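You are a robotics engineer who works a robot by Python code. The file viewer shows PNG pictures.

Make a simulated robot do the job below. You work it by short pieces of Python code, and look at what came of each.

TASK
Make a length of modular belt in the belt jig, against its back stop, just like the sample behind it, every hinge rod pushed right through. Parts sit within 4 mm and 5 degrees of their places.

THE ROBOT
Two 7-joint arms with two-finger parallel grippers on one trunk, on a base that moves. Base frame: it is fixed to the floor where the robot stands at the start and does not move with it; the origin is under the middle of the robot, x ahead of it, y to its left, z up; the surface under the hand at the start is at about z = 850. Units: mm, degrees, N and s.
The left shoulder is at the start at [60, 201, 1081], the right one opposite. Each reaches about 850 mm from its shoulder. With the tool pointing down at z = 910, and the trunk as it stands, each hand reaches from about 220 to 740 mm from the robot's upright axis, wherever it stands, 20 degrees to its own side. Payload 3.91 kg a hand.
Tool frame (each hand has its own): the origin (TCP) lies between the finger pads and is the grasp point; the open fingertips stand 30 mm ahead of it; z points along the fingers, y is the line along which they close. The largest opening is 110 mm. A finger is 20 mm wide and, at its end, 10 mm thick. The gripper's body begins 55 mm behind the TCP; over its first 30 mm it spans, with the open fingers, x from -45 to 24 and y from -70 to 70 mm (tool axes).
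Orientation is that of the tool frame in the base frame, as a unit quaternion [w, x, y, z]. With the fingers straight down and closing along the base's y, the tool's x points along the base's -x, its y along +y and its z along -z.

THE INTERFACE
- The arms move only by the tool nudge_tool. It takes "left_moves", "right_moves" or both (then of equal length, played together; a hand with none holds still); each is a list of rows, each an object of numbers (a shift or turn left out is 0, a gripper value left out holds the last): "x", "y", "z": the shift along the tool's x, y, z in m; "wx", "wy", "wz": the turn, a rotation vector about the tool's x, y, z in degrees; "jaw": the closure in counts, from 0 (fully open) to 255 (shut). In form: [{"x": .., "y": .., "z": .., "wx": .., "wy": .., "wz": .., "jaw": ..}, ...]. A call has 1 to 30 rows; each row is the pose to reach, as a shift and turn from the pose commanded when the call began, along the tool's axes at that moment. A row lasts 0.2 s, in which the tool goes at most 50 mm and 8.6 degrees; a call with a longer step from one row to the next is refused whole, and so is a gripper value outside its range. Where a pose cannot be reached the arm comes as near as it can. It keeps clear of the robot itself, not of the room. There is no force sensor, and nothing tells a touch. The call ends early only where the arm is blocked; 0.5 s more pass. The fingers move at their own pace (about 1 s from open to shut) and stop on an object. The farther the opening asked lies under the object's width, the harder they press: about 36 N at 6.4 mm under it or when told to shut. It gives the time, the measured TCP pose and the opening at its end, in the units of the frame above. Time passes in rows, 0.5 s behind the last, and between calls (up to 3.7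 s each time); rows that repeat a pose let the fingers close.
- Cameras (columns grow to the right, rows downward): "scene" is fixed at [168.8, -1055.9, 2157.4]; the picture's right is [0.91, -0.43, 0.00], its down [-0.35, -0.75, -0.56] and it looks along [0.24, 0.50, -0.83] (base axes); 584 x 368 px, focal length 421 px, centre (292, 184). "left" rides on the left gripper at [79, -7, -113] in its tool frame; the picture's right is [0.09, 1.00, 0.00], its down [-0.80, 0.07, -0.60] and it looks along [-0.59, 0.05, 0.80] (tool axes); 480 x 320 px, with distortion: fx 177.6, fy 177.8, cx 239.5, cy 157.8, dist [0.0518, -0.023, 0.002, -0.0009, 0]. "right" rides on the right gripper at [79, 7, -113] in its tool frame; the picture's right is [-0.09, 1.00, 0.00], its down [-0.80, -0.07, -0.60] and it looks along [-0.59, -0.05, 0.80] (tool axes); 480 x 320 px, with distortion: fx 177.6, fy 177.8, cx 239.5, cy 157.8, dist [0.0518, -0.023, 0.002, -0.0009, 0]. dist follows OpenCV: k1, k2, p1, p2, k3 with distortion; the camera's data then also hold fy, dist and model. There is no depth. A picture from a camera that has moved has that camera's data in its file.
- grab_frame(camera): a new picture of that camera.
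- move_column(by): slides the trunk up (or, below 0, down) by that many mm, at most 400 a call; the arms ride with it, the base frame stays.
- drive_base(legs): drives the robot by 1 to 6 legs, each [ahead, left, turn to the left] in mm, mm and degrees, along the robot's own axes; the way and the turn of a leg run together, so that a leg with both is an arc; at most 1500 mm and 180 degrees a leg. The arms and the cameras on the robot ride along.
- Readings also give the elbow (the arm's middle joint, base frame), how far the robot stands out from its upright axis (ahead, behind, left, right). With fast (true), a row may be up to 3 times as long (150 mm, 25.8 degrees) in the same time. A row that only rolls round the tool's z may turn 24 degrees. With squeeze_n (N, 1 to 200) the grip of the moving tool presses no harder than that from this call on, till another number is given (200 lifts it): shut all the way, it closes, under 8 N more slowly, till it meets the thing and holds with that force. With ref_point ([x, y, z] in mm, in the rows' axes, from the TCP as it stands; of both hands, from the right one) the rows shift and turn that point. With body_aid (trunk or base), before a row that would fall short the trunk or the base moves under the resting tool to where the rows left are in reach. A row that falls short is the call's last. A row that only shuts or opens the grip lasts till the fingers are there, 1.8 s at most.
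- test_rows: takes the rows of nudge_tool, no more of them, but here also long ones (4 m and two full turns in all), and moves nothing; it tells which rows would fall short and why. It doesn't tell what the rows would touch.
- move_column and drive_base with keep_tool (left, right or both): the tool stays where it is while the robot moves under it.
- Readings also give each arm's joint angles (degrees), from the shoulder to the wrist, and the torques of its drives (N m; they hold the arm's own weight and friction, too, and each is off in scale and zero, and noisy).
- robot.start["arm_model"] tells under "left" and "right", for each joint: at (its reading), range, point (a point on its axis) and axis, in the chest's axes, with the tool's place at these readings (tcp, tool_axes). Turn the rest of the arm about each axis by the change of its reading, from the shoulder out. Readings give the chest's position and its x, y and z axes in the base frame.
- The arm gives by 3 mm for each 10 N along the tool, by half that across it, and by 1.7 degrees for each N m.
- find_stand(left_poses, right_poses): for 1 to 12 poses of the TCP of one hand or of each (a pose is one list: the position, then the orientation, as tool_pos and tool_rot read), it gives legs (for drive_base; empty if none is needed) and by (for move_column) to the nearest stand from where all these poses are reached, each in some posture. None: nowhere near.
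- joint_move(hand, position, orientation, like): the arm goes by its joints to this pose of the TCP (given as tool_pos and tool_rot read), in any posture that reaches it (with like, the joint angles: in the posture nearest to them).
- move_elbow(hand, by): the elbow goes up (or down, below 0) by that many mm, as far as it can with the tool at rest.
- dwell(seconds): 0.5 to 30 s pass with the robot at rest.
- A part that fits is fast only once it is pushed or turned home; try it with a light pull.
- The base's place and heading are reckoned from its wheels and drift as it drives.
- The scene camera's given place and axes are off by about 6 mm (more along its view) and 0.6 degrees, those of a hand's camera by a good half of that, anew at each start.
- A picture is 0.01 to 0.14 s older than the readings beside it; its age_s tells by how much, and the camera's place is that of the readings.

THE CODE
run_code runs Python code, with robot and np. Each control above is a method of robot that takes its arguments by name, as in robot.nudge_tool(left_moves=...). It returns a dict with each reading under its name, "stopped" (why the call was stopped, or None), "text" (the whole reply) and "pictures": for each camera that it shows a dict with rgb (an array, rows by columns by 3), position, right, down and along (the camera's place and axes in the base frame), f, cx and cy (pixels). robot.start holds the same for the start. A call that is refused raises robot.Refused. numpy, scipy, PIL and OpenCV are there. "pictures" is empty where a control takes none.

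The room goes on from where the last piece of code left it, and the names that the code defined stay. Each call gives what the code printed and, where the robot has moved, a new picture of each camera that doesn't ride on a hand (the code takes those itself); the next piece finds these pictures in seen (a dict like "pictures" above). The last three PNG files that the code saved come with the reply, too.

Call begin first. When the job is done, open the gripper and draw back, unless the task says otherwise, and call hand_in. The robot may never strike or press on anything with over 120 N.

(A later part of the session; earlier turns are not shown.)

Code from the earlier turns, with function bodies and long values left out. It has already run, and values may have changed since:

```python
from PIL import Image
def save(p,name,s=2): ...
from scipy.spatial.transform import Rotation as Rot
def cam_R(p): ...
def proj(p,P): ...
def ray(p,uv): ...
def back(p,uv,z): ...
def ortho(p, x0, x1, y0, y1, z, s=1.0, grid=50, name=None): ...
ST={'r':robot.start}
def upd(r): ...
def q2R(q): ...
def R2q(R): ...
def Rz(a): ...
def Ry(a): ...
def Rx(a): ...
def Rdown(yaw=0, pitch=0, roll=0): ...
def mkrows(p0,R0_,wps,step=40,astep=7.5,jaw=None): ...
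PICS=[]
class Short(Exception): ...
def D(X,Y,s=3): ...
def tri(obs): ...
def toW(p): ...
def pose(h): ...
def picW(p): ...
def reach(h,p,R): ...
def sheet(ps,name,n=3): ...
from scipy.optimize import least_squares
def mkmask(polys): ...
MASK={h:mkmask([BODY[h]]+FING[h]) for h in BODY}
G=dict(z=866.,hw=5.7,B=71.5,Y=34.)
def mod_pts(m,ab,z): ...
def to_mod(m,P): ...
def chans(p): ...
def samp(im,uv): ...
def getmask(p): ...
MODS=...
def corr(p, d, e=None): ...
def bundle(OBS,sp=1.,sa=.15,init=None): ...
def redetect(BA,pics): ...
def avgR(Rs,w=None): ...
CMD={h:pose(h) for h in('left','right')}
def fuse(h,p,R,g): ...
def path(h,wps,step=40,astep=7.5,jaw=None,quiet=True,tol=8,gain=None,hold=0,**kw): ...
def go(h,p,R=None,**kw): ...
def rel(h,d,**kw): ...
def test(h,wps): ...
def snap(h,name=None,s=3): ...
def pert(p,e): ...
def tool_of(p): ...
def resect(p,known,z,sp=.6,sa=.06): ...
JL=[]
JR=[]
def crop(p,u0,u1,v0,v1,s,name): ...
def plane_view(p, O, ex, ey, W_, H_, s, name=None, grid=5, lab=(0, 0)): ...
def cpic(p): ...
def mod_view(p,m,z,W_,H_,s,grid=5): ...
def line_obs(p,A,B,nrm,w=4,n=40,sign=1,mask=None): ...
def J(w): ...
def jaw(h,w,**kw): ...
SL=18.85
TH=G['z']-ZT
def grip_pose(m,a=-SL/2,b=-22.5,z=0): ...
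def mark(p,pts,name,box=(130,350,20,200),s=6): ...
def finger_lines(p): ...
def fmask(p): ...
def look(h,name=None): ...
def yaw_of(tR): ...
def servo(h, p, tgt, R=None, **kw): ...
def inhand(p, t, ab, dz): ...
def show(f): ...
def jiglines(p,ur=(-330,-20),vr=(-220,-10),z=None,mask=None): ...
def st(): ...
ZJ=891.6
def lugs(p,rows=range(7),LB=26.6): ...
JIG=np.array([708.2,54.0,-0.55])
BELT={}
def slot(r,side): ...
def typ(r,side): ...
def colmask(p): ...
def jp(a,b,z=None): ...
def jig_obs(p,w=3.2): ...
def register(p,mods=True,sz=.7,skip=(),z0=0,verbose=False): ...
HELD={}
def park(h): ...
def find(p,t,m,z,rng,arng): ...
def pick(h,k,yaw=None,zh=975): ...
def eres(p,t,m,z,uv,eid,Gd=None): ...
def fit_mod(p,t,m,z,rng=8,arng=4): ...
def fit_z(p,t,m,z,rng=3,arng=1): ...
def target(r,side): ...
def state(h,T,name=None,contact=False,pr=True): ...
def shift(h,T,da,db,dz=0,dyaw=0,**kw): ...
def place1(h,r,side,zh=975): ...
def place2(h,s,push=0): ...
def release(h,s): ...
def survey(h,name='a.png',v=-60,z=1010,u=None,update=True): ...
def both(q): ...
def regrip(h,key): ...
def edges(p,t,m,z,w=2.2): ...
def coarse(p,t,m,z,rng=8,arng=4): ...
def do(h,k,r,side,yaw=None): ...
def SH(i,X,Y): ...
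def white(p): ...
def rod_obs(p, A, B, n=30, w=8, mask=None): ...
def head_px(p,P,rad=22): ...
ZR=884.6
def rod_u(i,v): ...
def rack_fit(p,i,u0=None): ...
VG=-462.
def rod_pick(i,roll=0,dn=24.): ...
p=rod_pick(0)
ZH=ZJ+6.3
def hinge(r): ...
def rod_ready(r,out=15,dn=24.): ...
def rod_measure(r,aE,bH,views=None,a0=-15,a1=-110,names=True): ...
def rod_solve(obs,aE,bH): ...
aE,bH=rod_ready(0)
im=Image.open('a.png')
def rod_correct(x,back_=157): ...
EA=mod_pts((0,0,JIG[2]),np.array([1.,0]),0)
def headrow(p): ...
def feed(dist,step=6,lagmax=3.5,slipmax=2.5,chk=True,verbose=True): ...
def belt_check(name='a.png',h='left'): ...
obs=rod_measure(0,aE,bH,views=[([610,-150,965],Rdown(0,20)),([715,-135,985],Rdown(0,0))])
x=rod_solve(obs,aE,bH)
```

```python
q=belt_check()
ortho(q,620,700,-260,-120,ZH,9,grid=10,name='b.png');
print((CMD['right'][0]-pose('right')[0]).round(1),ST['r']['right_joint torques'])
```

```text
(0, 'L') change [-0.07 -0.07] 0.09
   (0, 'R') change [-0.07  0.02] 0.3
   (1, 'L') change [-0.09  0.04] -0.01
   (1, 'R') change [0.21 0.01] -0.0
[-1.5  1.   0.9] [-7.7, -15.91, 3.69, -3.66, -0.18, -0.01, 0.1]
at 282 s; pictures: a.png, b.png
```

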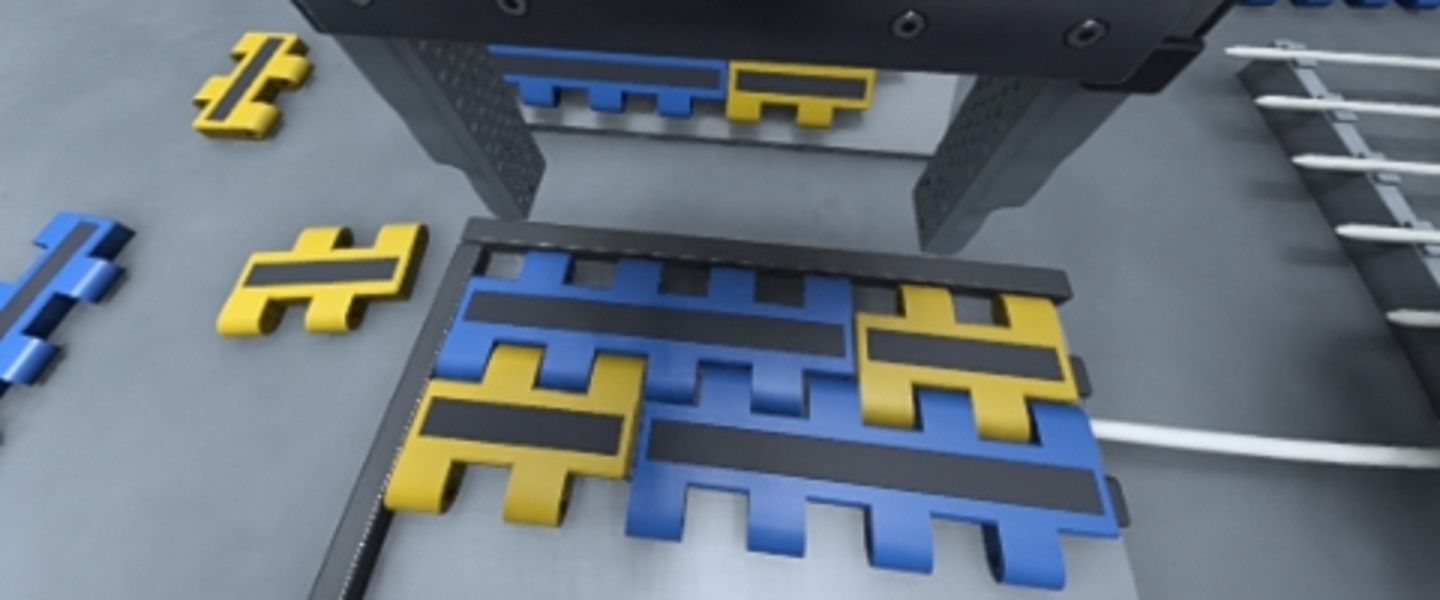

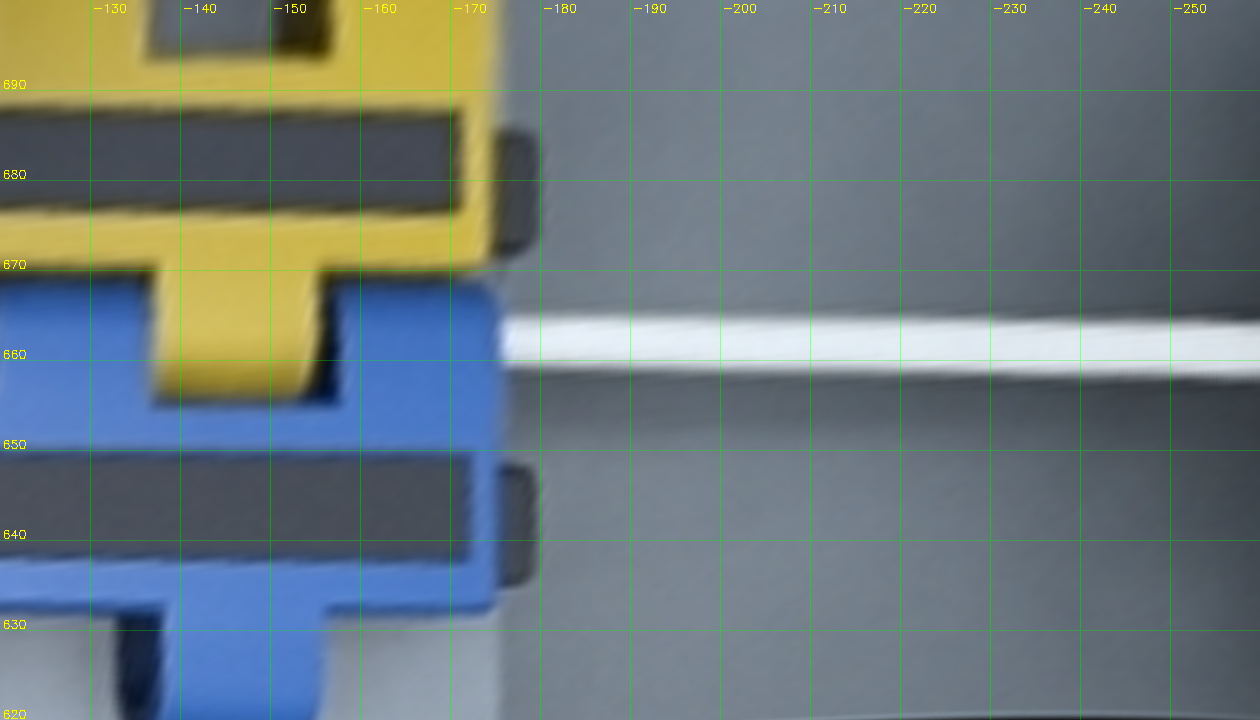

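```python
print(to_mod(JIG,pose('right')[0]))
feed(42,step=6,lagmax=4.5)
q=belt_check()
print(to_mod(JIG,pose('right')[0]))
```

```text
[-367.50631523  -42.47902184]
[(6, 1.2, 0.0), (12, -0.3, 0.0), (18, 0.5, 0.0), (24, 0.5, 0.2), (30, 1.5, 0.0), (36, 0.1, 0.2), (42, -0.2, 0.2)]
   (0, 'L') change [-0.43  0.05] 0.07
   (0, 'R') change [-0.    0.24] 0.28
   (1, 'L') change [-0.37 -0.  ] 0.02
   (1, 'R') change [ 0.84 -0.29] 0.22
[-325.30933521  -43.36495439]
at 286 s; pictures: scene, a.png
```

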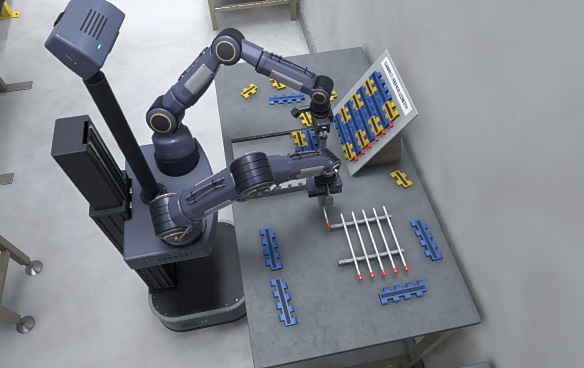

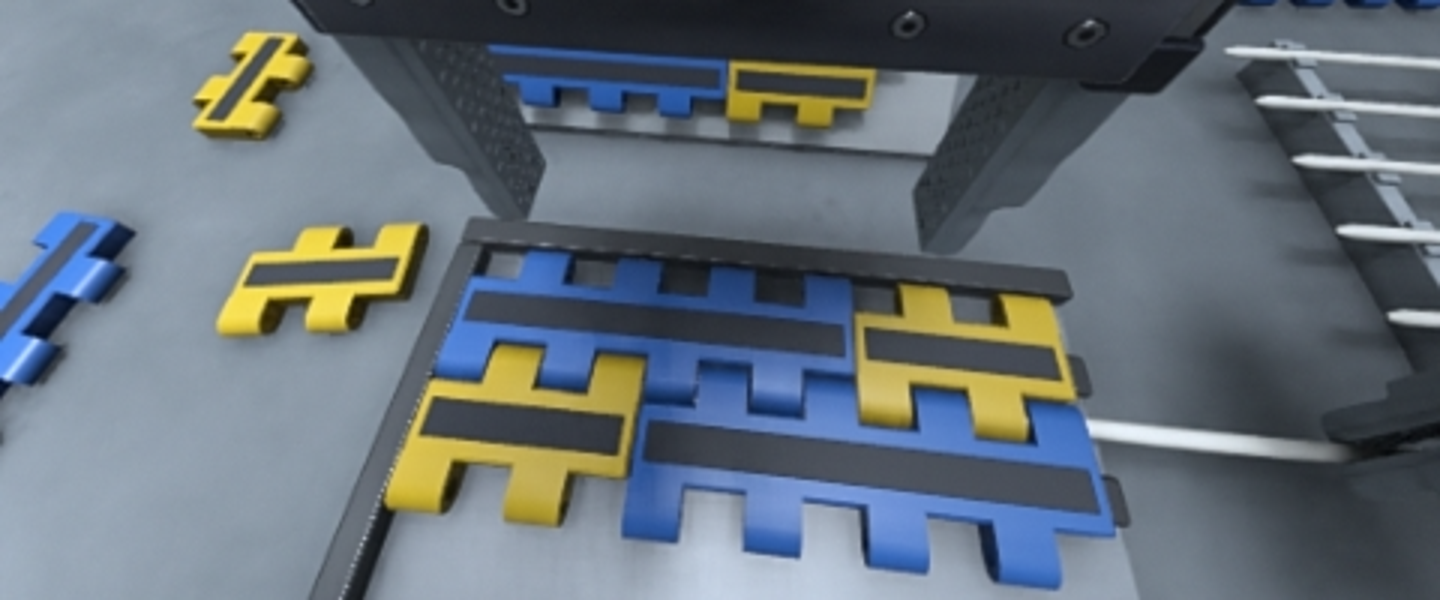

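```python
go('left',[700,10,1010],Rdown(0,0))
feed(75,step=6.25,lagmax=4.5)
q=belt_check()
print(to_mod(JIG,pose('right')[0]))
p=look('right','b.png')
```

```text
[(6, 0.9, -0.2), (12, -0.2, 0.0), (19, 0.4, 0.0), (25, 0.2, 0.0), (31, 0.5, 0.0), (38, 0.2, -0.2), (44, 2.4, 0.0), (50, 0.1, 0.0), (56, 0.1, 0.0), (62, 0.5, 0.0), (69, 0.2, 0.0), (75, 0.3, 0.0)]
   (0, 'L') change [-0.54  0.05] 0.02
   (0, 'R') change [-0.34  0.28] 0.29
   (1, 'L') change [-0.48 -0.13] 0.02
   (1, 'R') change [ 1.36 -0.21] 0.11
[-250.70476895  -43.45819834]
at 294 s; pictures: scene, a.png, b.png
```

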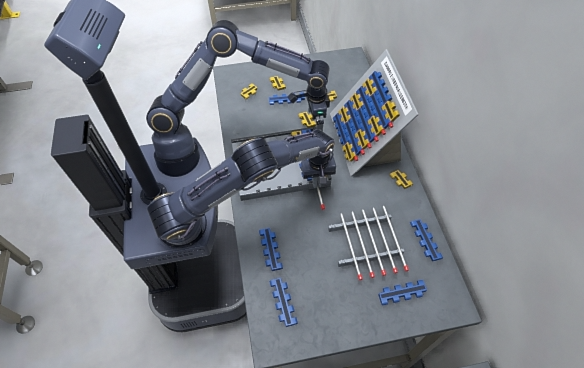

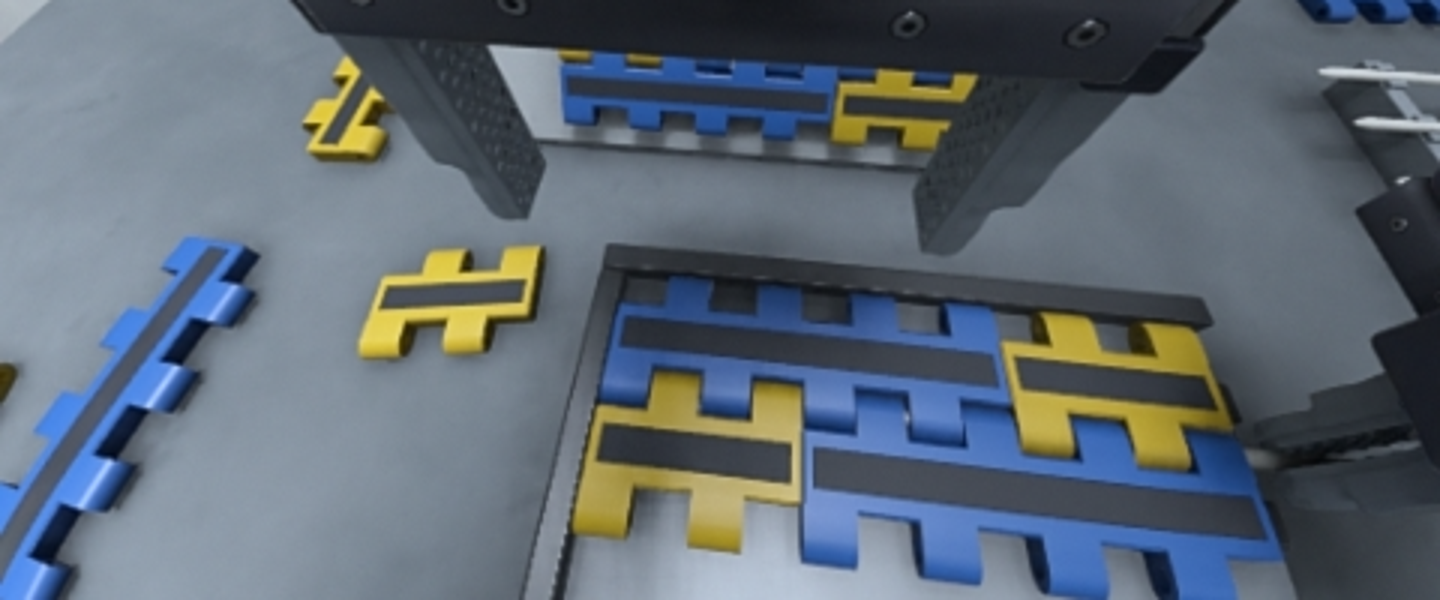

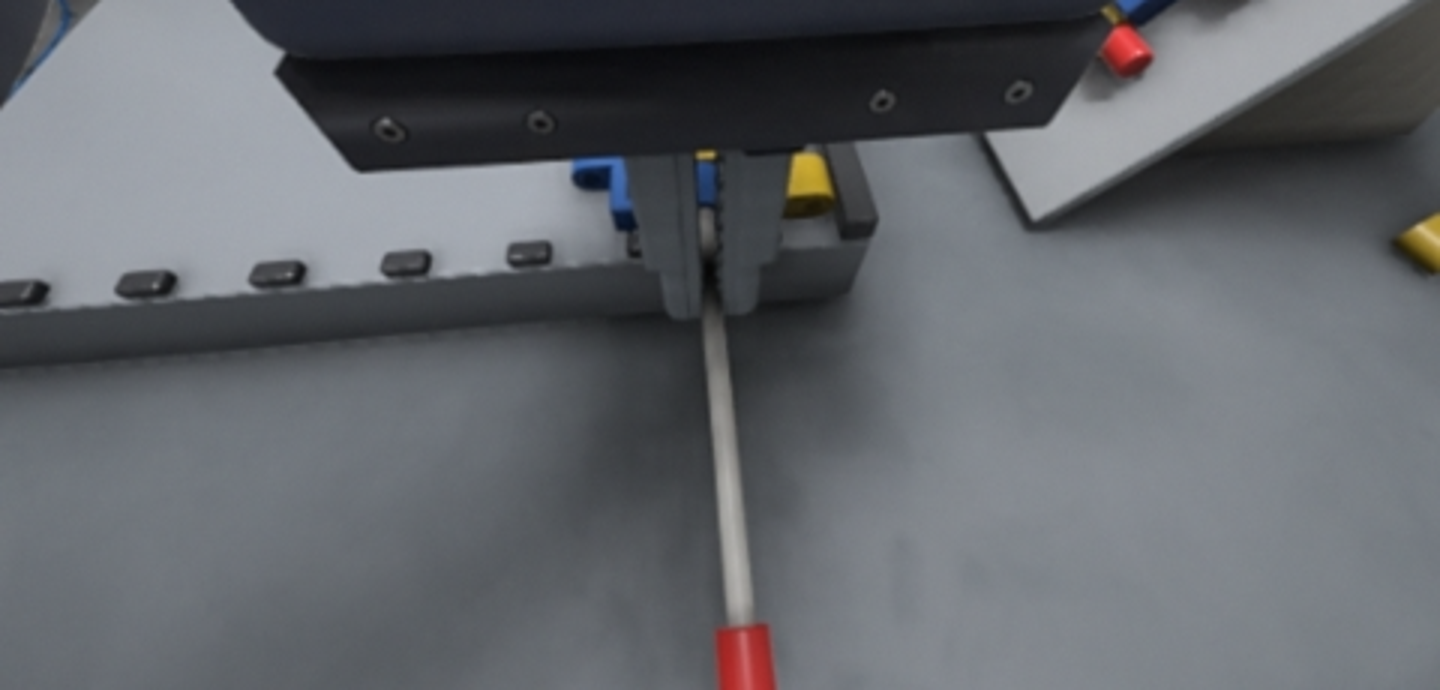

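```python
def head_base(p,bH,z=None):
    # place (a) of the head's two ends along the hinge, from a picture
    f=p['rgb'].astype(np.float32); red=(f[...,0]-np.maximum(f[...,1],f[...,2]))
    aa=np.arange(-420,-200,.25); P=mod_pts(JIG,np.stack([aa,aa*0+bH],-1),ZH+5.3); pr=samp(red,proj(p,P))>50
    if not pr.any(): return None
    return aa[pr].max(),aa[pr].min()
def rod_behind(bH):
    h='right'; p=look(h); hr=headrow(p); aT=to_mod(JIG,CMD[h][0])[0]
    jaw(h,26,squeeze_n=200); rel(h,(0,0,28),step=14)
    rel(h,-EA*((hr or 83)+16+10+6),step=30,gain=0)
    p=look(h,'a.png'); tp,tR=tool_of(p); hb=head_base(p,bH); hp=head_px(p,jp(np.mean(hb),bH,ZH))
    print('head base/end',hb,'centre',to_mod(JIG,back(p,hp[0],ZH)).round(1),'tool',to_mod(JIG,tp).round(1),tp[2].round(1))
    return p,hb
p,hb=rod_behind(bH)
```

```text
head base/end (np.float64(-334.0), np.float64(-354.5)) centre [-341.5  -43.8] tool [-364.8  -43.9] 951.7
at 297 s; pictures: scene, a.png
```

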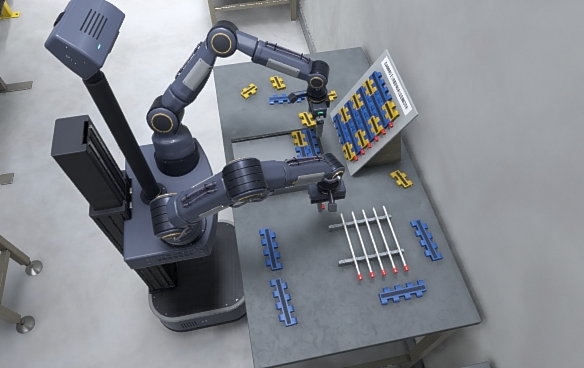

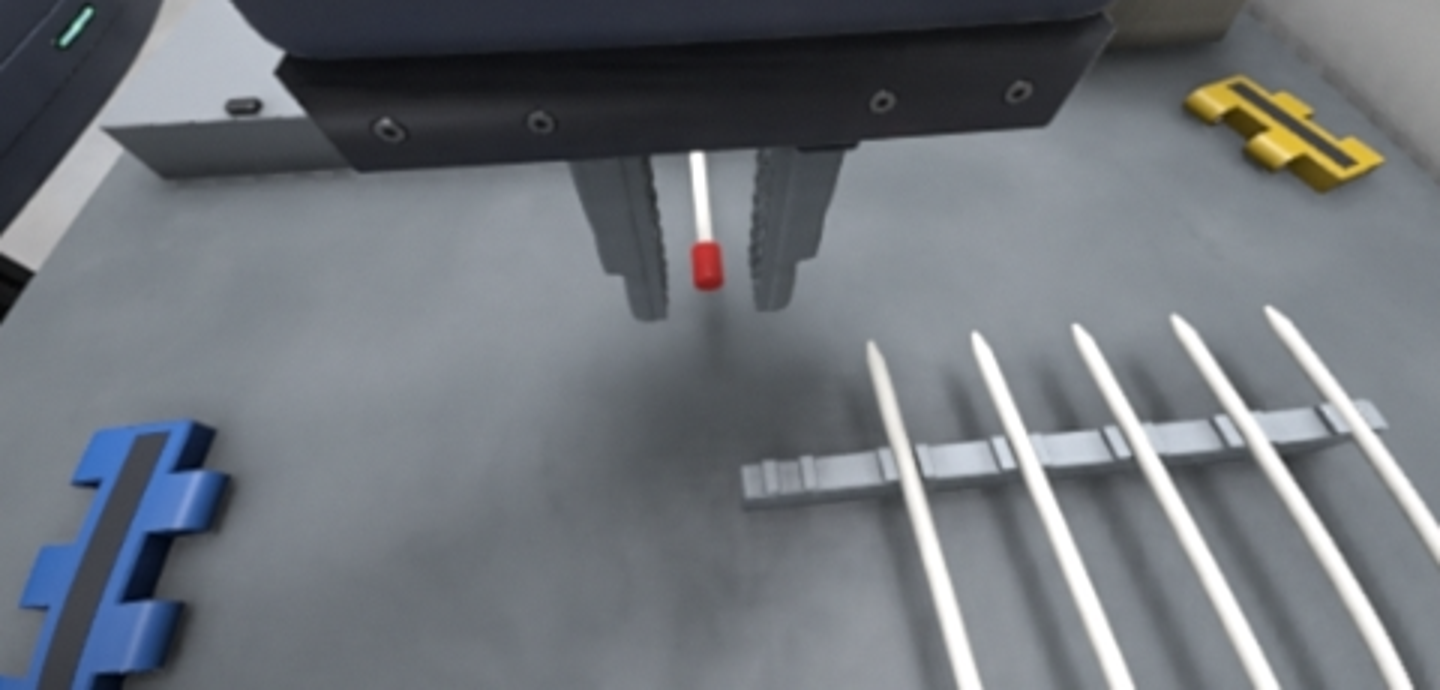

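```python
def rod_push(p,hb,bH,aE,short=6):
    h='right'; jaw(h,0,squeeze_n=20); tp,tR=tool_of(p)
    aT=hb[0]-16-10-5
    servo(h,p,jp(aT,bH+.5+ (to_mod(JIG,back(p,head_px(p,jp(np.mean(hb),bH,ZH))[0],ZH))[1]-bH),ZH+21.5),step=12)
    feed(aE-26-short-aT,step=5,lagmax=4.5,chk=False)
rod_push(p,hb,bH,-225)
q=belt_check(); print(to_mod(JIG,pose('right')[0]),head_base(q,bH))
```

```text
[(5, -1.5, 0.0), (10, -1.6, 0.0), (15, -2.2, 0.0), (20, -1.2, 0.0), (25, -1.8, 0.0), (30, -3.5, 0.0), (35, -3.9, 0.0), (40, -3.2, 0.0), (45, -1.9, 0.0), (50, -2.7, 0.0), (55, -0.9, 0.0), (60, -2.1, 0.0), (65, -2.2, 0.0), (70, -1.2, 0.0), (75, -1.0, 0.0), (80, -1.1, 0.0), (85, -2.0, 0.0), (90, -1.5, 0.0), (95, -2.9, 0.0), (100, -2.1, 0.0), (105, -4.5, 0.0), (108, -2.8, 0.0)]
   (0, 'L') change [-0.53  0.03] -0.02
   (0, 'R') change [-0.28  0.36] 0.34
   (1, 'L') change [-0.49 -0.07] -0.02
   (1, 'R') change [ 1.32 -0.33] 0.19
[-257.12137435  -41.50699995] (np.float64(-230.5), np.float64(-244.25))
at 313 s; pictures: scene, a.png
```

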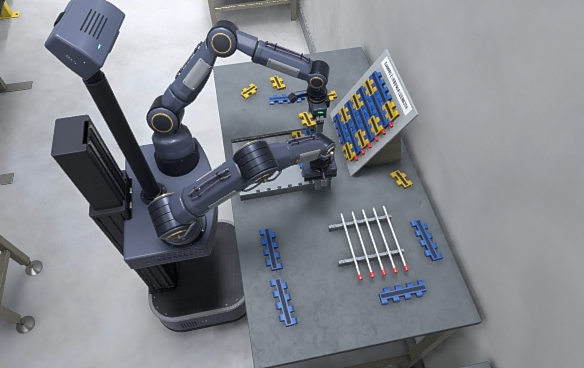

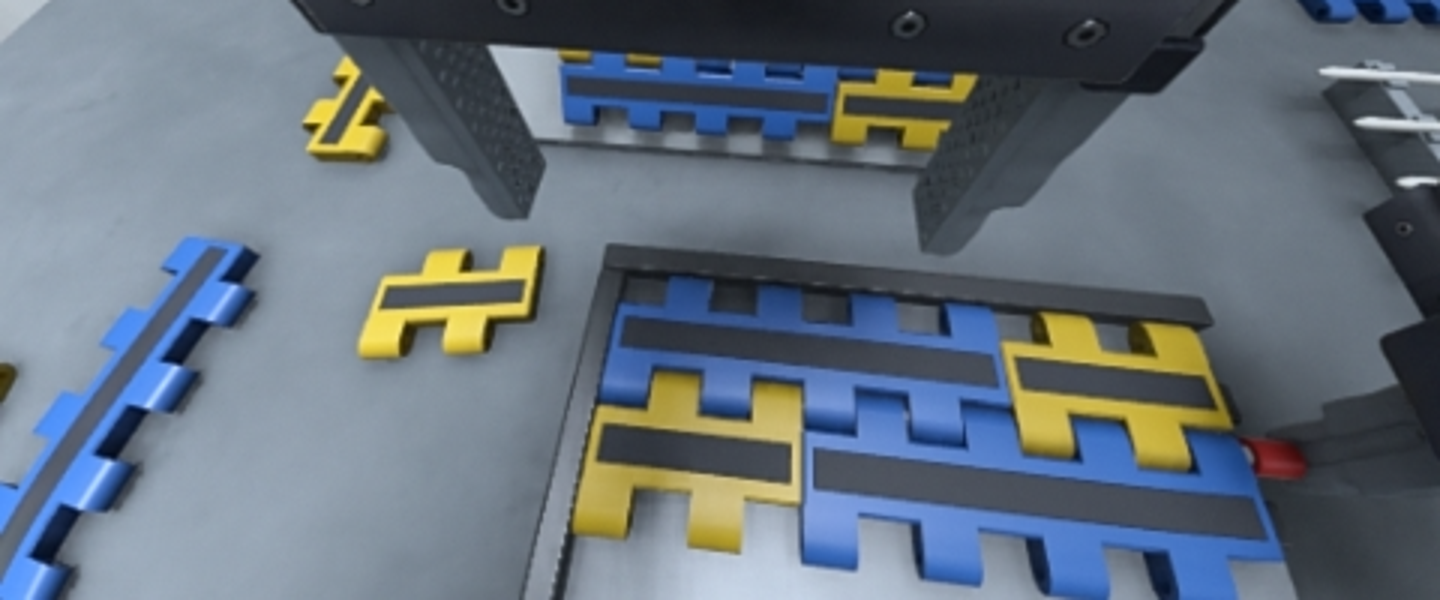

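```python
def head_a(q,bH):
    f=q['rgb'].astype(np.float32); red=(f[...,0]-np.maximum(f[...,1],f[...,2])); m=np.clip((red-25)/50,0,1)
    uv=proj(q,jp(-234,bH,ZH)); yy,xx=np.mgrid[:320,:480]; m=m*((xx-uv[0])**2+(yy-uv[1])**2<17**2)
    c=np.array([(m*xx).sum(),(m*yy).sum()])/m.sum()
    return to_mod(JIG,back(q,c,ZH))[0]
def rod_home(bH,nmax=9,q0=None):
    q0=register(look('left'),sz=1.); log=[]; a_prev=head_a(q0,bH); still=0; c0=CMD['right'][0]
    for i in range(nmax):
        rel('right',EA*1.5); p=look('left'); q=dict(q0); q['rgb']=p['rgb']; a=head_a(q,bH)
        log.append((round(float(to_mod(JIG,CMD['right'][0])[0]),1),round(float(to_mod(JIG,pose('right')[0])[0]),1),round(float(a),2)))
        still=still+1 if a-a_prev<.3 else 0; a_prev=a
        if still>=3: break
    print(log)
rod_home(bH)
print(ST['r']['right_joint torques'])
rel('right',-EA*15,step=5)
rel('right',(0,0,50),step=25)
q=belt_check()
```

```text
time: 316.7
left_tool_pos: [682.8, -158.0, 1012.9]
left_tool_rot: [0.001, 0.12, 0.993, 0.002]
left_gripper_width: 109.9
left_joint angles: [-9.6, 44.8, 3.3, 69.7, -23.4, 71.4, 20.8]
left_joint torques: [-5.31, -14.96, 2.84, -5.96, 0.0, 0.06, 0.06]
left_elbow: [434.9, 9.7, 1318.5]
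right_tool_pos: [599.2, -349.7, 916.4]
right_tool_rot: [-0.008, -0.61, 0.793, -0.005]
right_gripper_width: 0.1
right_joint angles: [-13.8, 53.2, 5.4, 79.5, -29.5, 57.8, -53.5]
right_joint torques: [-15.49, -13.53, 11.57, -4.52, 2.03, -2.34, 0.23]
right_elbow: [355.3, -436.5, 1293.5]
right joints allow a turn about the tool's z of: [280.0, -130.0]
trunk travel left (down, up): [-525.0, 65.0]
robot x, y, heading: [89.0, -158.6, -13.6]
stands out: [623.0, 287.0, 315.0, 289.0]
chest position: [91.6, -157.8, 1079.3]
chest axes: [[0.9709, -0.2397, -0.0026], [0.2397, 0.9709, 0.001], [0.0023, -0.0016, 1.0]]
Traceback (most recent call last):
  File "code60", line 10, in rod_home
    rel('right',EA*1.5); p=look('left'); q=dict(q0); q['rgb']=p['rgb']; a=head_a(q,bH)
    ~~~^^^^^^^^^^^^^^^^
  File "code19", line 33, in rel
    def rel(h,d,**kw): return go(h,CMD[h][0]+np.asarray(d,float),**kw)
                              ~~^^^^^^^^^^^^^^^^^^^^^^^^^^^^^^^^^^^^^^
  File "code19", line 32, in go
    def go(h,p,R=None,**kw): return path(h,[(p,CMD[h][1] if R is None else R)],**kw)
                                    ~~~~^^^^^^^^^^^^^^^^^^^^^^^^^^^^^^^^^^^^^^^^^^^^
  File "code19", line 28, in path
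    CMD[h]=(p1,R1); print(r['text']); raise Short(str(e))
                                      ^^^^^^^^^^^^^^^^^^^
Short: [ 2.75148811 -7.60689174 -2.62122376]
at 317 s; pictures: scene
```

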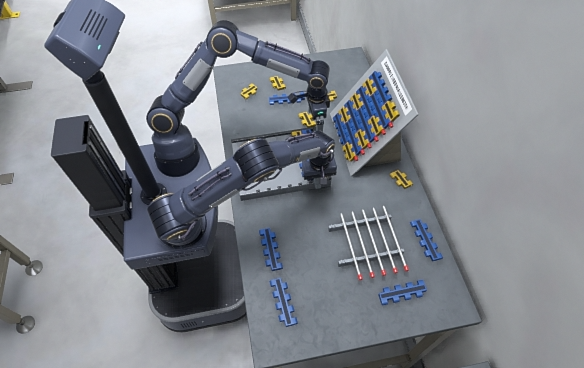

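```python
CMD['right']=(CMD['right'][0]-np.array([2.75,-7.6,-2.6]),Rdown(89.45))
q0=register(look('left'),sz=1.)
print([round(head_a(dict(q0,rgb=p['rgb']),bH),2) for p in PICS[-11:] if p.get('hand')=='left'])
go('right',CMD['right'][0]-EA*20,step=5,quiet=False,gain=.5)
rel('right',(0,-30,60),step=25,quiet=False,gain=.5)
go('left',[710,-150,975],Rdown(0,0))
q=belt_check(); print(head_a(q,bH))
ortho(q,610,715,-215,70,ZJ+TH-1,5.2,grid=0,name='b.png');
```

```text
[np.float64(-242.03), np.float64(-242.06), np.float64(-241.0), np.float64(-240.31), np.float64(-238.35), np.float64(-238.4), np.float64(-238.11), np.float64(-237.63), np.float64(-237.46), np.float64(-237.11), np.float64(-236.63)]
right at [ 662.3 -209.5  916.2] err [-0.1 -0.4 -2.8] [-0.57  0.02 -0.19] w 0.1 stop None
right at [ 661.1 -240.6  975.6] err [-1.3 -1.3 -2. ] [-0.13  0.03 -0.1 ] w 0.1 stop None
   (0, 'L') change [-0.51  0.15] -0.0
   (0, 'R') change [-0.33  0.61] 0.47
   (1, 'L') change [-0.54 -0.07] 0.06
   (1, 'R') change [ 1.39 -0.69] 0.06
-234.5074875248893
at 320 s; pictures: scene, a.png, b.png
```

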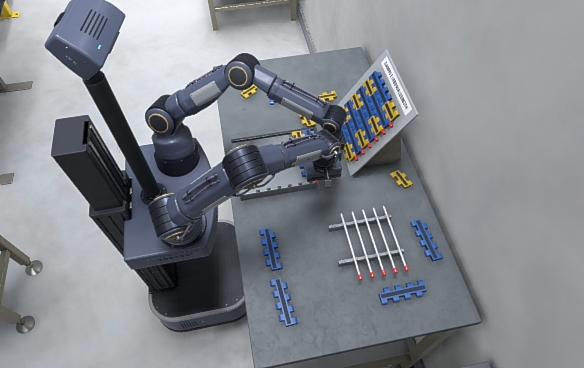

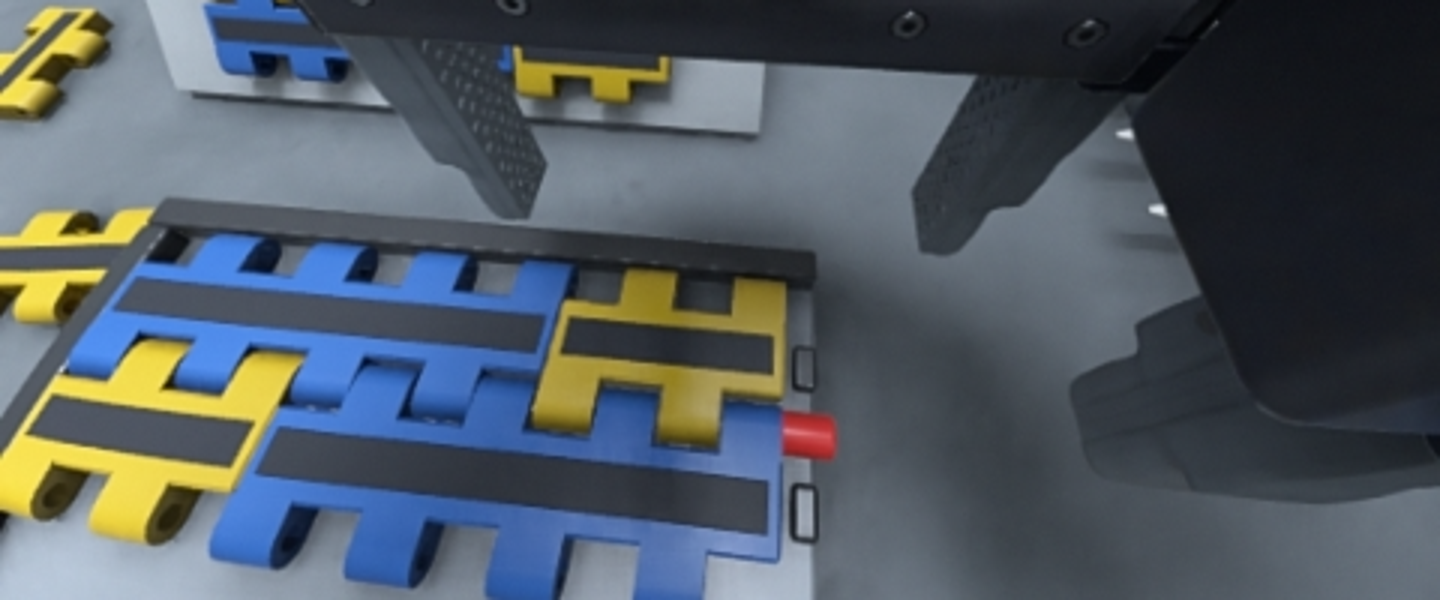

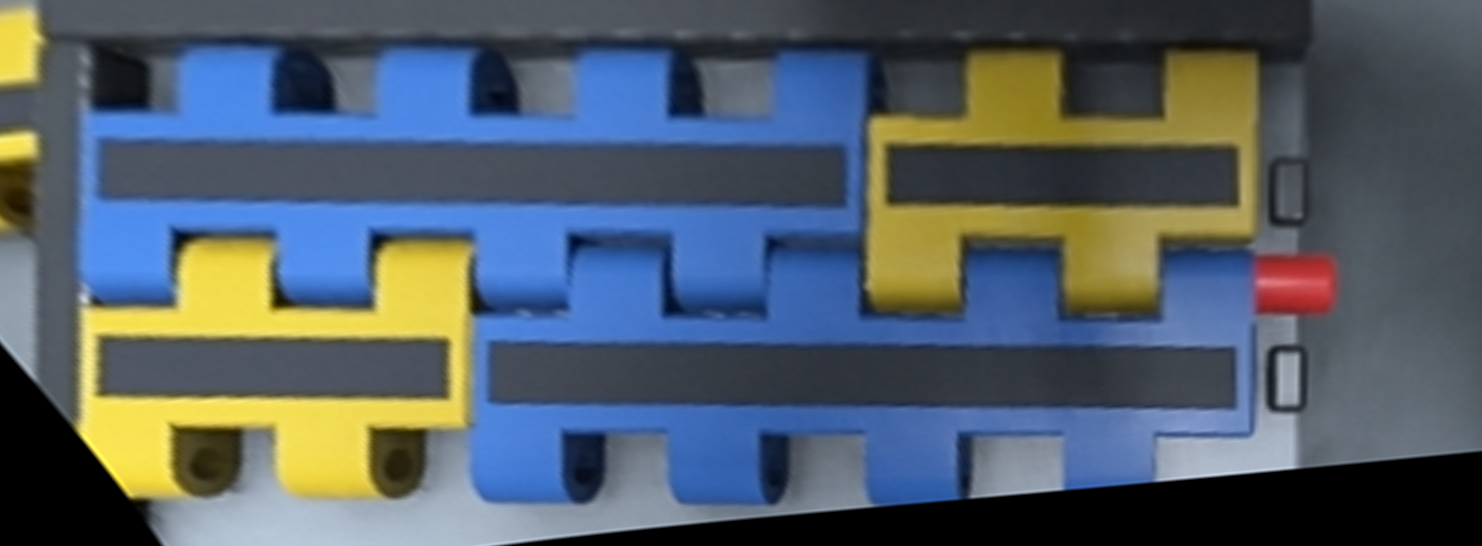

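```python
go('left',[690,-40,1000],Rdown(0,0),step=25)
go('right',[640,-400,1030],step=30)
park('right')
q=survey('left',u=690)
q=survey('left',u=660,v=-80,z=1020)
```

```text
survey e [ 0.01  0.82  0.11  0.01  0.   -0.  ] [2.   0.68 0.97] (1, []) 0.3
   (0, 'L') off slot [0.78 0.65] yaw -0.14 change [-0.06  0.78] [69 69  7  7  0]
   (0, 'R') off slot [1.56 0.92] yaw 0.16 change [0.62 0.94] [31 31  7  7  0]
   (1, 'L') off slot [0.85 0.99] yaw 0.04 change [-0.06  0.8 ] [31 31  7  7  0]
   (1, 'R') off slot [1.59 0.25] yaw -0.04 change [ 2.14 -0.16] [69 69  7  7  0]
survey e [-0.42  0.62 -0.27  0.    0.01 -0.01] [0.46 0.43 0.31] (4, []) 0.7
   (0, 'L') off slot [ 0.76 -0.06] yaw -0.12 change [-0.03 -0.71] [56 69  7  5  0]
   (0, 'R') off slot [1.62 0.29] yaw -0.01 change [ 0.06 -0.64] [29 31  7  7  0]
   (1, 'L') off slot [0.82 0.32] yaw 0.03 change [-0.03 -0.67] [31 31  7  7  0]
   (1, 'R') off slot [ 1.58 -0.39] yaw -0.0 change [-0.   -0.64] [69 69  7  7  0]
at 328 s; pictures: scene, a.png
```

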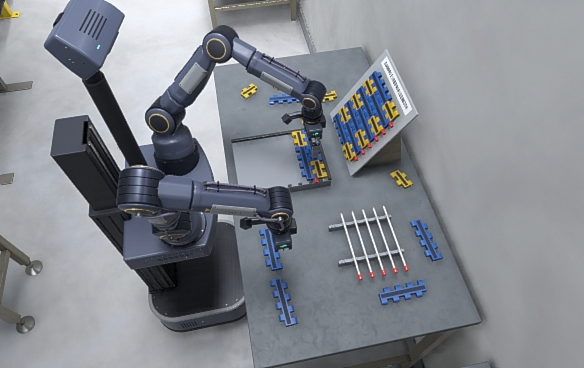

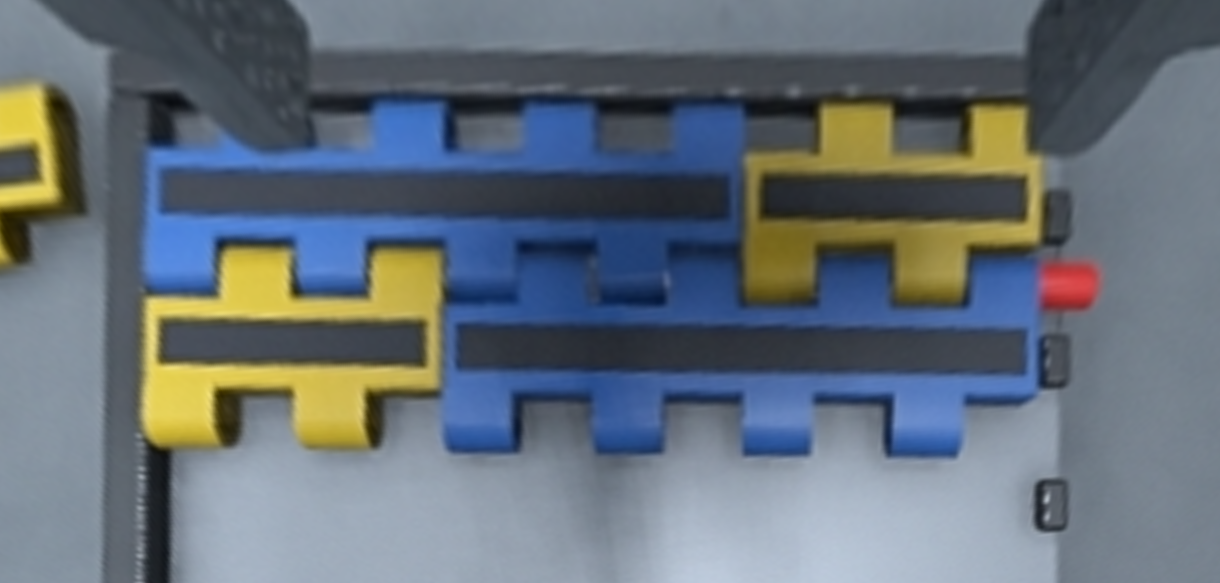

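```python
saveB=dict(BELT); BELT.clear()
for p in [JL[3],JR[4],JR[6],JR[2]]:
    if 'mask' not in p: p['mask']=MASK[p['hand']]
    q=register(p,mods=False,sz=1.)
    P=line_obs(q,jp(-15,-321),jp(-220,-321),(1,0,0),w=6,n=60); ab=to_mod(JIG,P) if len(P) else np.zeros((1,2))
    print(p['id'],q['e'].round(1),q['nobs'],to_mod(JIG,q['position']).round(),len(P),np.percentile(ab[:,1],[10,50,90]).round(2))
BELT.update(saveB)
go('left',[440,-60,990],Rdown(0)); q=register(look('left','a.png'),sz=1.,verbose=True)
P=line_obs(q,jp(-15,-321),jp(-220,-321),(1,0,0),w=6,n=60); ab=to_mod(JIG,P); print(q['e'].round(1),q['nobs'],len(P),np.percentile(ab[:,1],[10,50,90]).round(2),np.polyfit(ab[:,0],ab[:,1],1))
P=line_obs(q,jp(-235,-270),jp(-235,-315),(0,1,0),w=4,n=20); ab=to_mod(JIG,P); print(len(P),np.percentile(ab[:,0],[10,50,90]).round(2))
```

```text
59 [-0.2  0.9  0.5 -0.  -0.  -0.1] (12, []) [ -24. -312.] 0 [0. 0. 0.]
66 [-0.3  0.  -0.2 -0.  -0.   0. ] (5, []) [-288. -211.] 14 [-318.45 -317.31 -317.18]
68 [-0.7  0.9 -0.3  0.   0.  -0.1] (13, []) [-219. -249.] 0 [0. 0. 0.]
64 [-0.5  0.  -0.1 -0.   0.   0. ] (3, []) [-364. -151.] 0 [0. 0. 0.]
    0 0 -0.02
    0 0 0.0
    0 -228.2 0.0
    1 -259.2 -0.0
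[ 0.2  1.4  0.3  0.  -0.   0. ] (4, []) 60 [-318.81 -318.2  -317.8 ] [  -0.00362642 -318.69740003]
20 [-234.34 -234.25 -234.15]
at 330 s; pictures: scene, a.png
```

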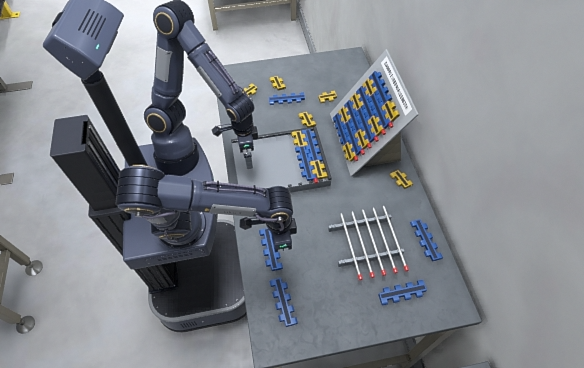

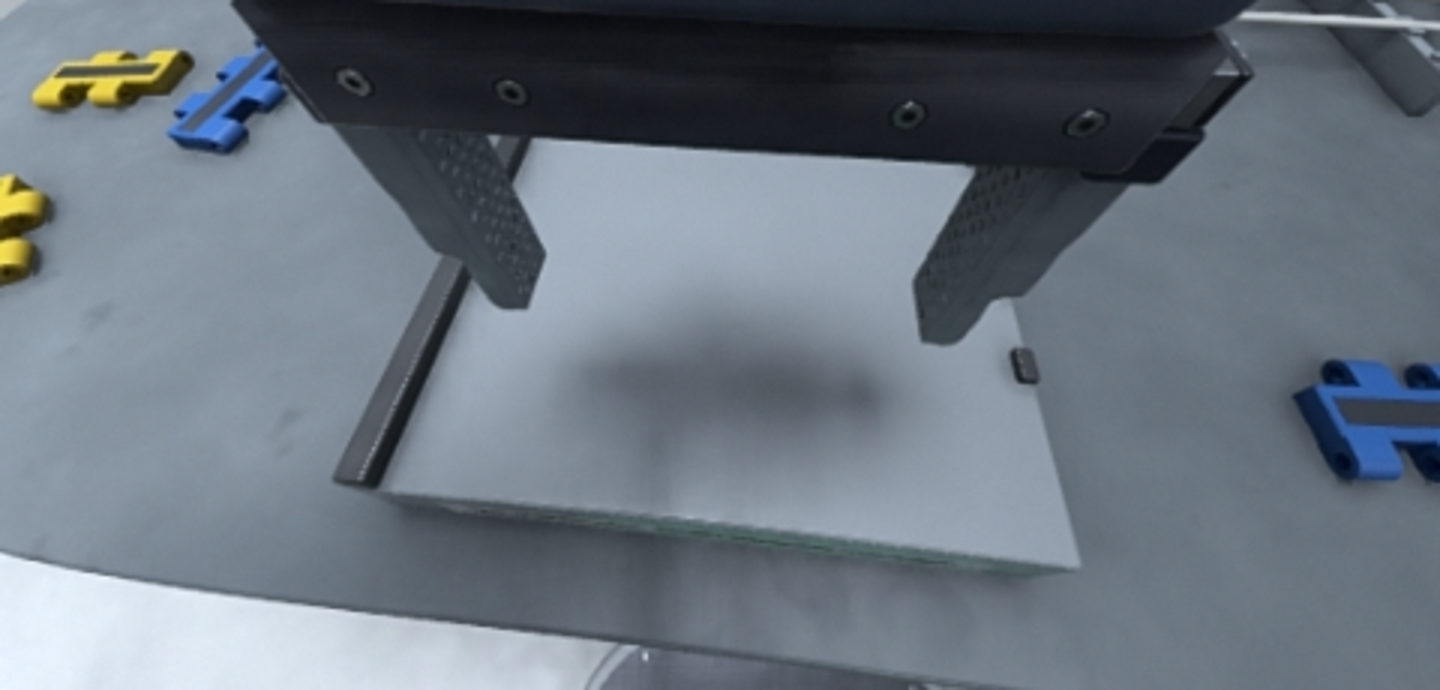

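```python
_jig_obs=jig_obs
def jig_obs(p,w=3.2):
    O=_jig_obs(p,w); mk=colmask(p); cam=to_mod(JIG,p['position'])
    def add(P,ax,val,sg,minn):
        if len(P)<minn: return
        d=to_mod(JIG,P)[:,ax]; ok=abs(d-np.median(d))<.7
        if ok.sum()>=minn: O.append((proj(p,P[ok]),ax,val,sg*np.sqrt(ok.sum())))
    if cam[1]<-300:
        for a0 in(-15,-120): add(line_obs(p,jp(a0,-318),jp(a0-100,-318),(1,0,0),w=w,n=25,mask=mk),1,-318.1,.5,12)
    if -225<cam[0] and cam[1]<-250:
        add(line_obs(p,jp(-234.2,-268),jp(-234.2,-314),(0,1,0),w=w,n=16,mask=mk),0,-234.2,.3,8)
    if cam[0]<-5: add(line_obs(p,jp(0,-300),jp(0,-314),(0,-1,0),w=w,n=8,mask=mk),0,0,.3,5)
    return O
def target(r,side):
    T=slot(r,side); da=[];db=[]
    for (rr,ss),m in BELT.items():
        if rr==r-1:
            d=to_mod(slot(rr,ss),m); ov=(ss==side) or (typ(rr,ss)=='B' and typ(r,side)=='B')
            if ov: da.append(d[0]); db.append(d[1])
    mid=(max(da)+min(da))/2; b=.6*np.mean(db)
    if side=='L': a=min(.75,mid+.2)
    else:
        d=to_mod(slot(r,'L'),BELT[(r,'L')]); a=min(max(mid,d[0]-.1),d[0]+.3); a=np.clip(a,max(da)-.8,min(da)+.8); b=(b+d[1])/2
    return np.r_[mod_pts(T,np.array([a,b]),0)[:2],T[2]]
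def place2(h,s,UP=.55):
    H=HELD[h]; T=H['T']; r,side=H['slot']
    dzf=lambda s:(UP-s['up'])*.6 if abs(UP-s['up'])>.3 else 0
    # lift off the plate
    for i in range(4):
        if s['up']>.2: break
        shift(h,T,0,0,.9); s=state(h,T)
    gates=[-24,-19,-14.2,-10,-5,-1.2] if side=='R' else [-14.2,-10,-5,-1.2]
    for g in gates:
        for i in range(8):
            lim=.45 if g in(-19,-10) else .9
            if g==-24 or (side=='L' and g==-14.2): lim=1.2
            if abs(s['a'])<lim and abs(s['yaw'])<.3: break
            shift(h,T,-s['a']*.75,0,dzf(s),-s['yaw']*.7 if abs(s['yaw'])>.15 else 0); s=state(h,T)
        else: raise Short('cannot centre')
        shift(h,T,-s['a']*.5,g-s['b'],dzf(s),0,step=5); s=state(h,T)
        if s['b']<g-2.3:
            shift(h,T,0,s['b']-g-1); raise Short('did not advance')
    for i in range(6):
        if abs(s['b'])<.35 and abs(s['a'])<.5: break
        shift(h,T,-s['a']*.6,-s['b']*.8,dzf(s)); s=state(h,T)
    return s
def do(h,k,r,side,yaw=None):
    if k is not None:
        pick(h,k,yaw)
        if k[0]=='Y': HELD[h]['dy']*=.45
    s=place1(h,r,side)
    s=place2(h,s)
    release(h,s); return survey(h,u=slot(r,'L')[0]+12)
m=MODS['B2']; print(reach('left',grip_pose(m,z=900),Rdown(m[2])))
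q=do('left','B2',2,'L')
```

```text
(True, 'every row is in reach')
B2 seen [646.8 276.8  85. ] [41 69  7  7  0] moved [ 1.7 -0.3  0. ]
  at grip [-10.1 -23.3] 884.9 -0.09
  held w 16.9 ab [ -8.97 -22.59] [ -8.76 -22.59] dy 0.25 dz 19.91 [27 33  7  7  0]
target (2, 'L') [ 0.75 -0.02]
   a -0.96 b -19.25 up 19.03 yaw 0.01 | ab [ -8.97 -22.47] dz 20.00 e [0.8 1.4 0.6] sd [0.4  0.35 0.16] (10, []) chi 3 cmd-tool [-0.2 -0.9 -1.3]
   a -1.53 b -19.30 up 2.39 yaw -0.04 | ab [ -9.14 -22.36] dz 20.01 e [0.7 0.7 0.7] sd [0.39 0.34 0.15] (10, []) chi 9 cmd-tool [ 0.  -0.7 -1.2]
   a -1.30 b -18.59 up 0.08 yaw 0.05 | ab [ -8.99 -22.41] dz 19.78 e [1.4 1.  0.6] sd [0.39 0.33 0.15] (10, []) chi 7 cmd-tool [-0.6 -1.  -2.7]
   a -1.29 b -18.46 up 0.00 yaw 0.03 | ab [ -8.99 -22.4 ] dz 19.82 e [1.5 1.1 0.5] sd [0.39 0.33 0.15] (10, []) chi 5 cmd-tool [-0.8 -1.1 -1.8]
   a -1.31 b -18.49 up 0.02 yaw 0.03 | ab [ -8.99 -22.39] dz 19.83 e [1.5 1.1 0.5] sd [0.39 0.33 0.15] (10, []) chi 6 cmd-tool [-0.8 -1.  -0.9]
   a -1.39 b -18.69 up 0.13 yaw 0.14 | ab [ -8.98 -22.37] dz 19.86 e [1.3 1.  0.7] sd [0.39 0.33 0.15] (10, []) chi 10 cmd-tool [-0.6 -0.9 -0.1]
   a -0.89 b -19.22 up 0.18 yaw 0.09 | ab [ -8.99 -22.39] dz 19.82 e [0.6 0.1 0.2] sd [0.42 0.34 0.16] (9, []) chi 6 cmd-tool [-0.  -1.4  0.8]
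   a -0.83 b -13.61 up 0.65 yaw -0.02 | ab [ -9.01 -22.35] dz 19.81 e [0.1 1.4 0.6] sd [0.4  0.34 0.17] (9, []) chi 5 cmd-tool [-0.6 -1.1  0.5]
   a 0.25 b -13.42 up 0.94 yaw 0.05 | ab [ -8.98 -22.37] dz 19.86 e [0.4 0.8 0.4] sd [0.41 0.34 0.17] (9, []) chi 6 cmd-tool [-0.9 -1.5  0.2]
   a 0.38 b -10.63 up 0.24 yaw 0.11 | ab [ -8.98 -22.38] dz 19.85 e [-0.7  1.   1.1] sd [0.4  0.34 0.17] (9, []) chi 10 cmd-tool [-0.2 -1.8  0.7]
   a 0.30 b -4.87 up 0.47 yaw 0.08 | ab [ -8.91 -22.4 ] dz 19.91 e [0.3 0.4 0.5] sd [0.42 0.35 0.17] (8, []) chi 4 cmd-tool [-0.3 -2.   0.6]
   a 0.16 b -1.51 up 0.97 yaw 0.10 | ab [ -8.96 -22.41] dz 19.88 e [-0.6  1.6  0.9] sd [0.42 0.35 0.17] (8, []) chi 12 cmd-tool [-0.  -1.9  0.1]
   a 0.16 b -0.06 up 0.53 yaw -0.03 | ab [ -9.06 -22.35] dz 19.84 e [-0.6  0.1 -0.2] sd [0.41 0.34 0.17] (8, []) chi 2 cmd-tool [-0.3 -2.   0.3]
survey e [ 0.72  1.31 -1.17  0.01  0.    0.04] [0.45 0.41 0.26] (6, []) 3.2
   (0, 'L') not seen
   (0, 'R') off slot [1.29 0.15] yaw -0.15 change [-0.33 -0.14] [19 16  7  0  0]
   (1, 'L') off slot [0.87 0.35] yaw 0.22 change [0.05 0.02] [20 20  1  7  7]
   (1, 'R') off slot [1.68 0.23] yaw -0.15 change [0.1  0.62] [54 58  4  6  0]
   (2, 'L') off slot [0.46 0.9 ] yaw -0.17 change [-0.45  0.99] [69 69  7  7  0]
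at 353 s; pictures: scene, held.png, a.png
```

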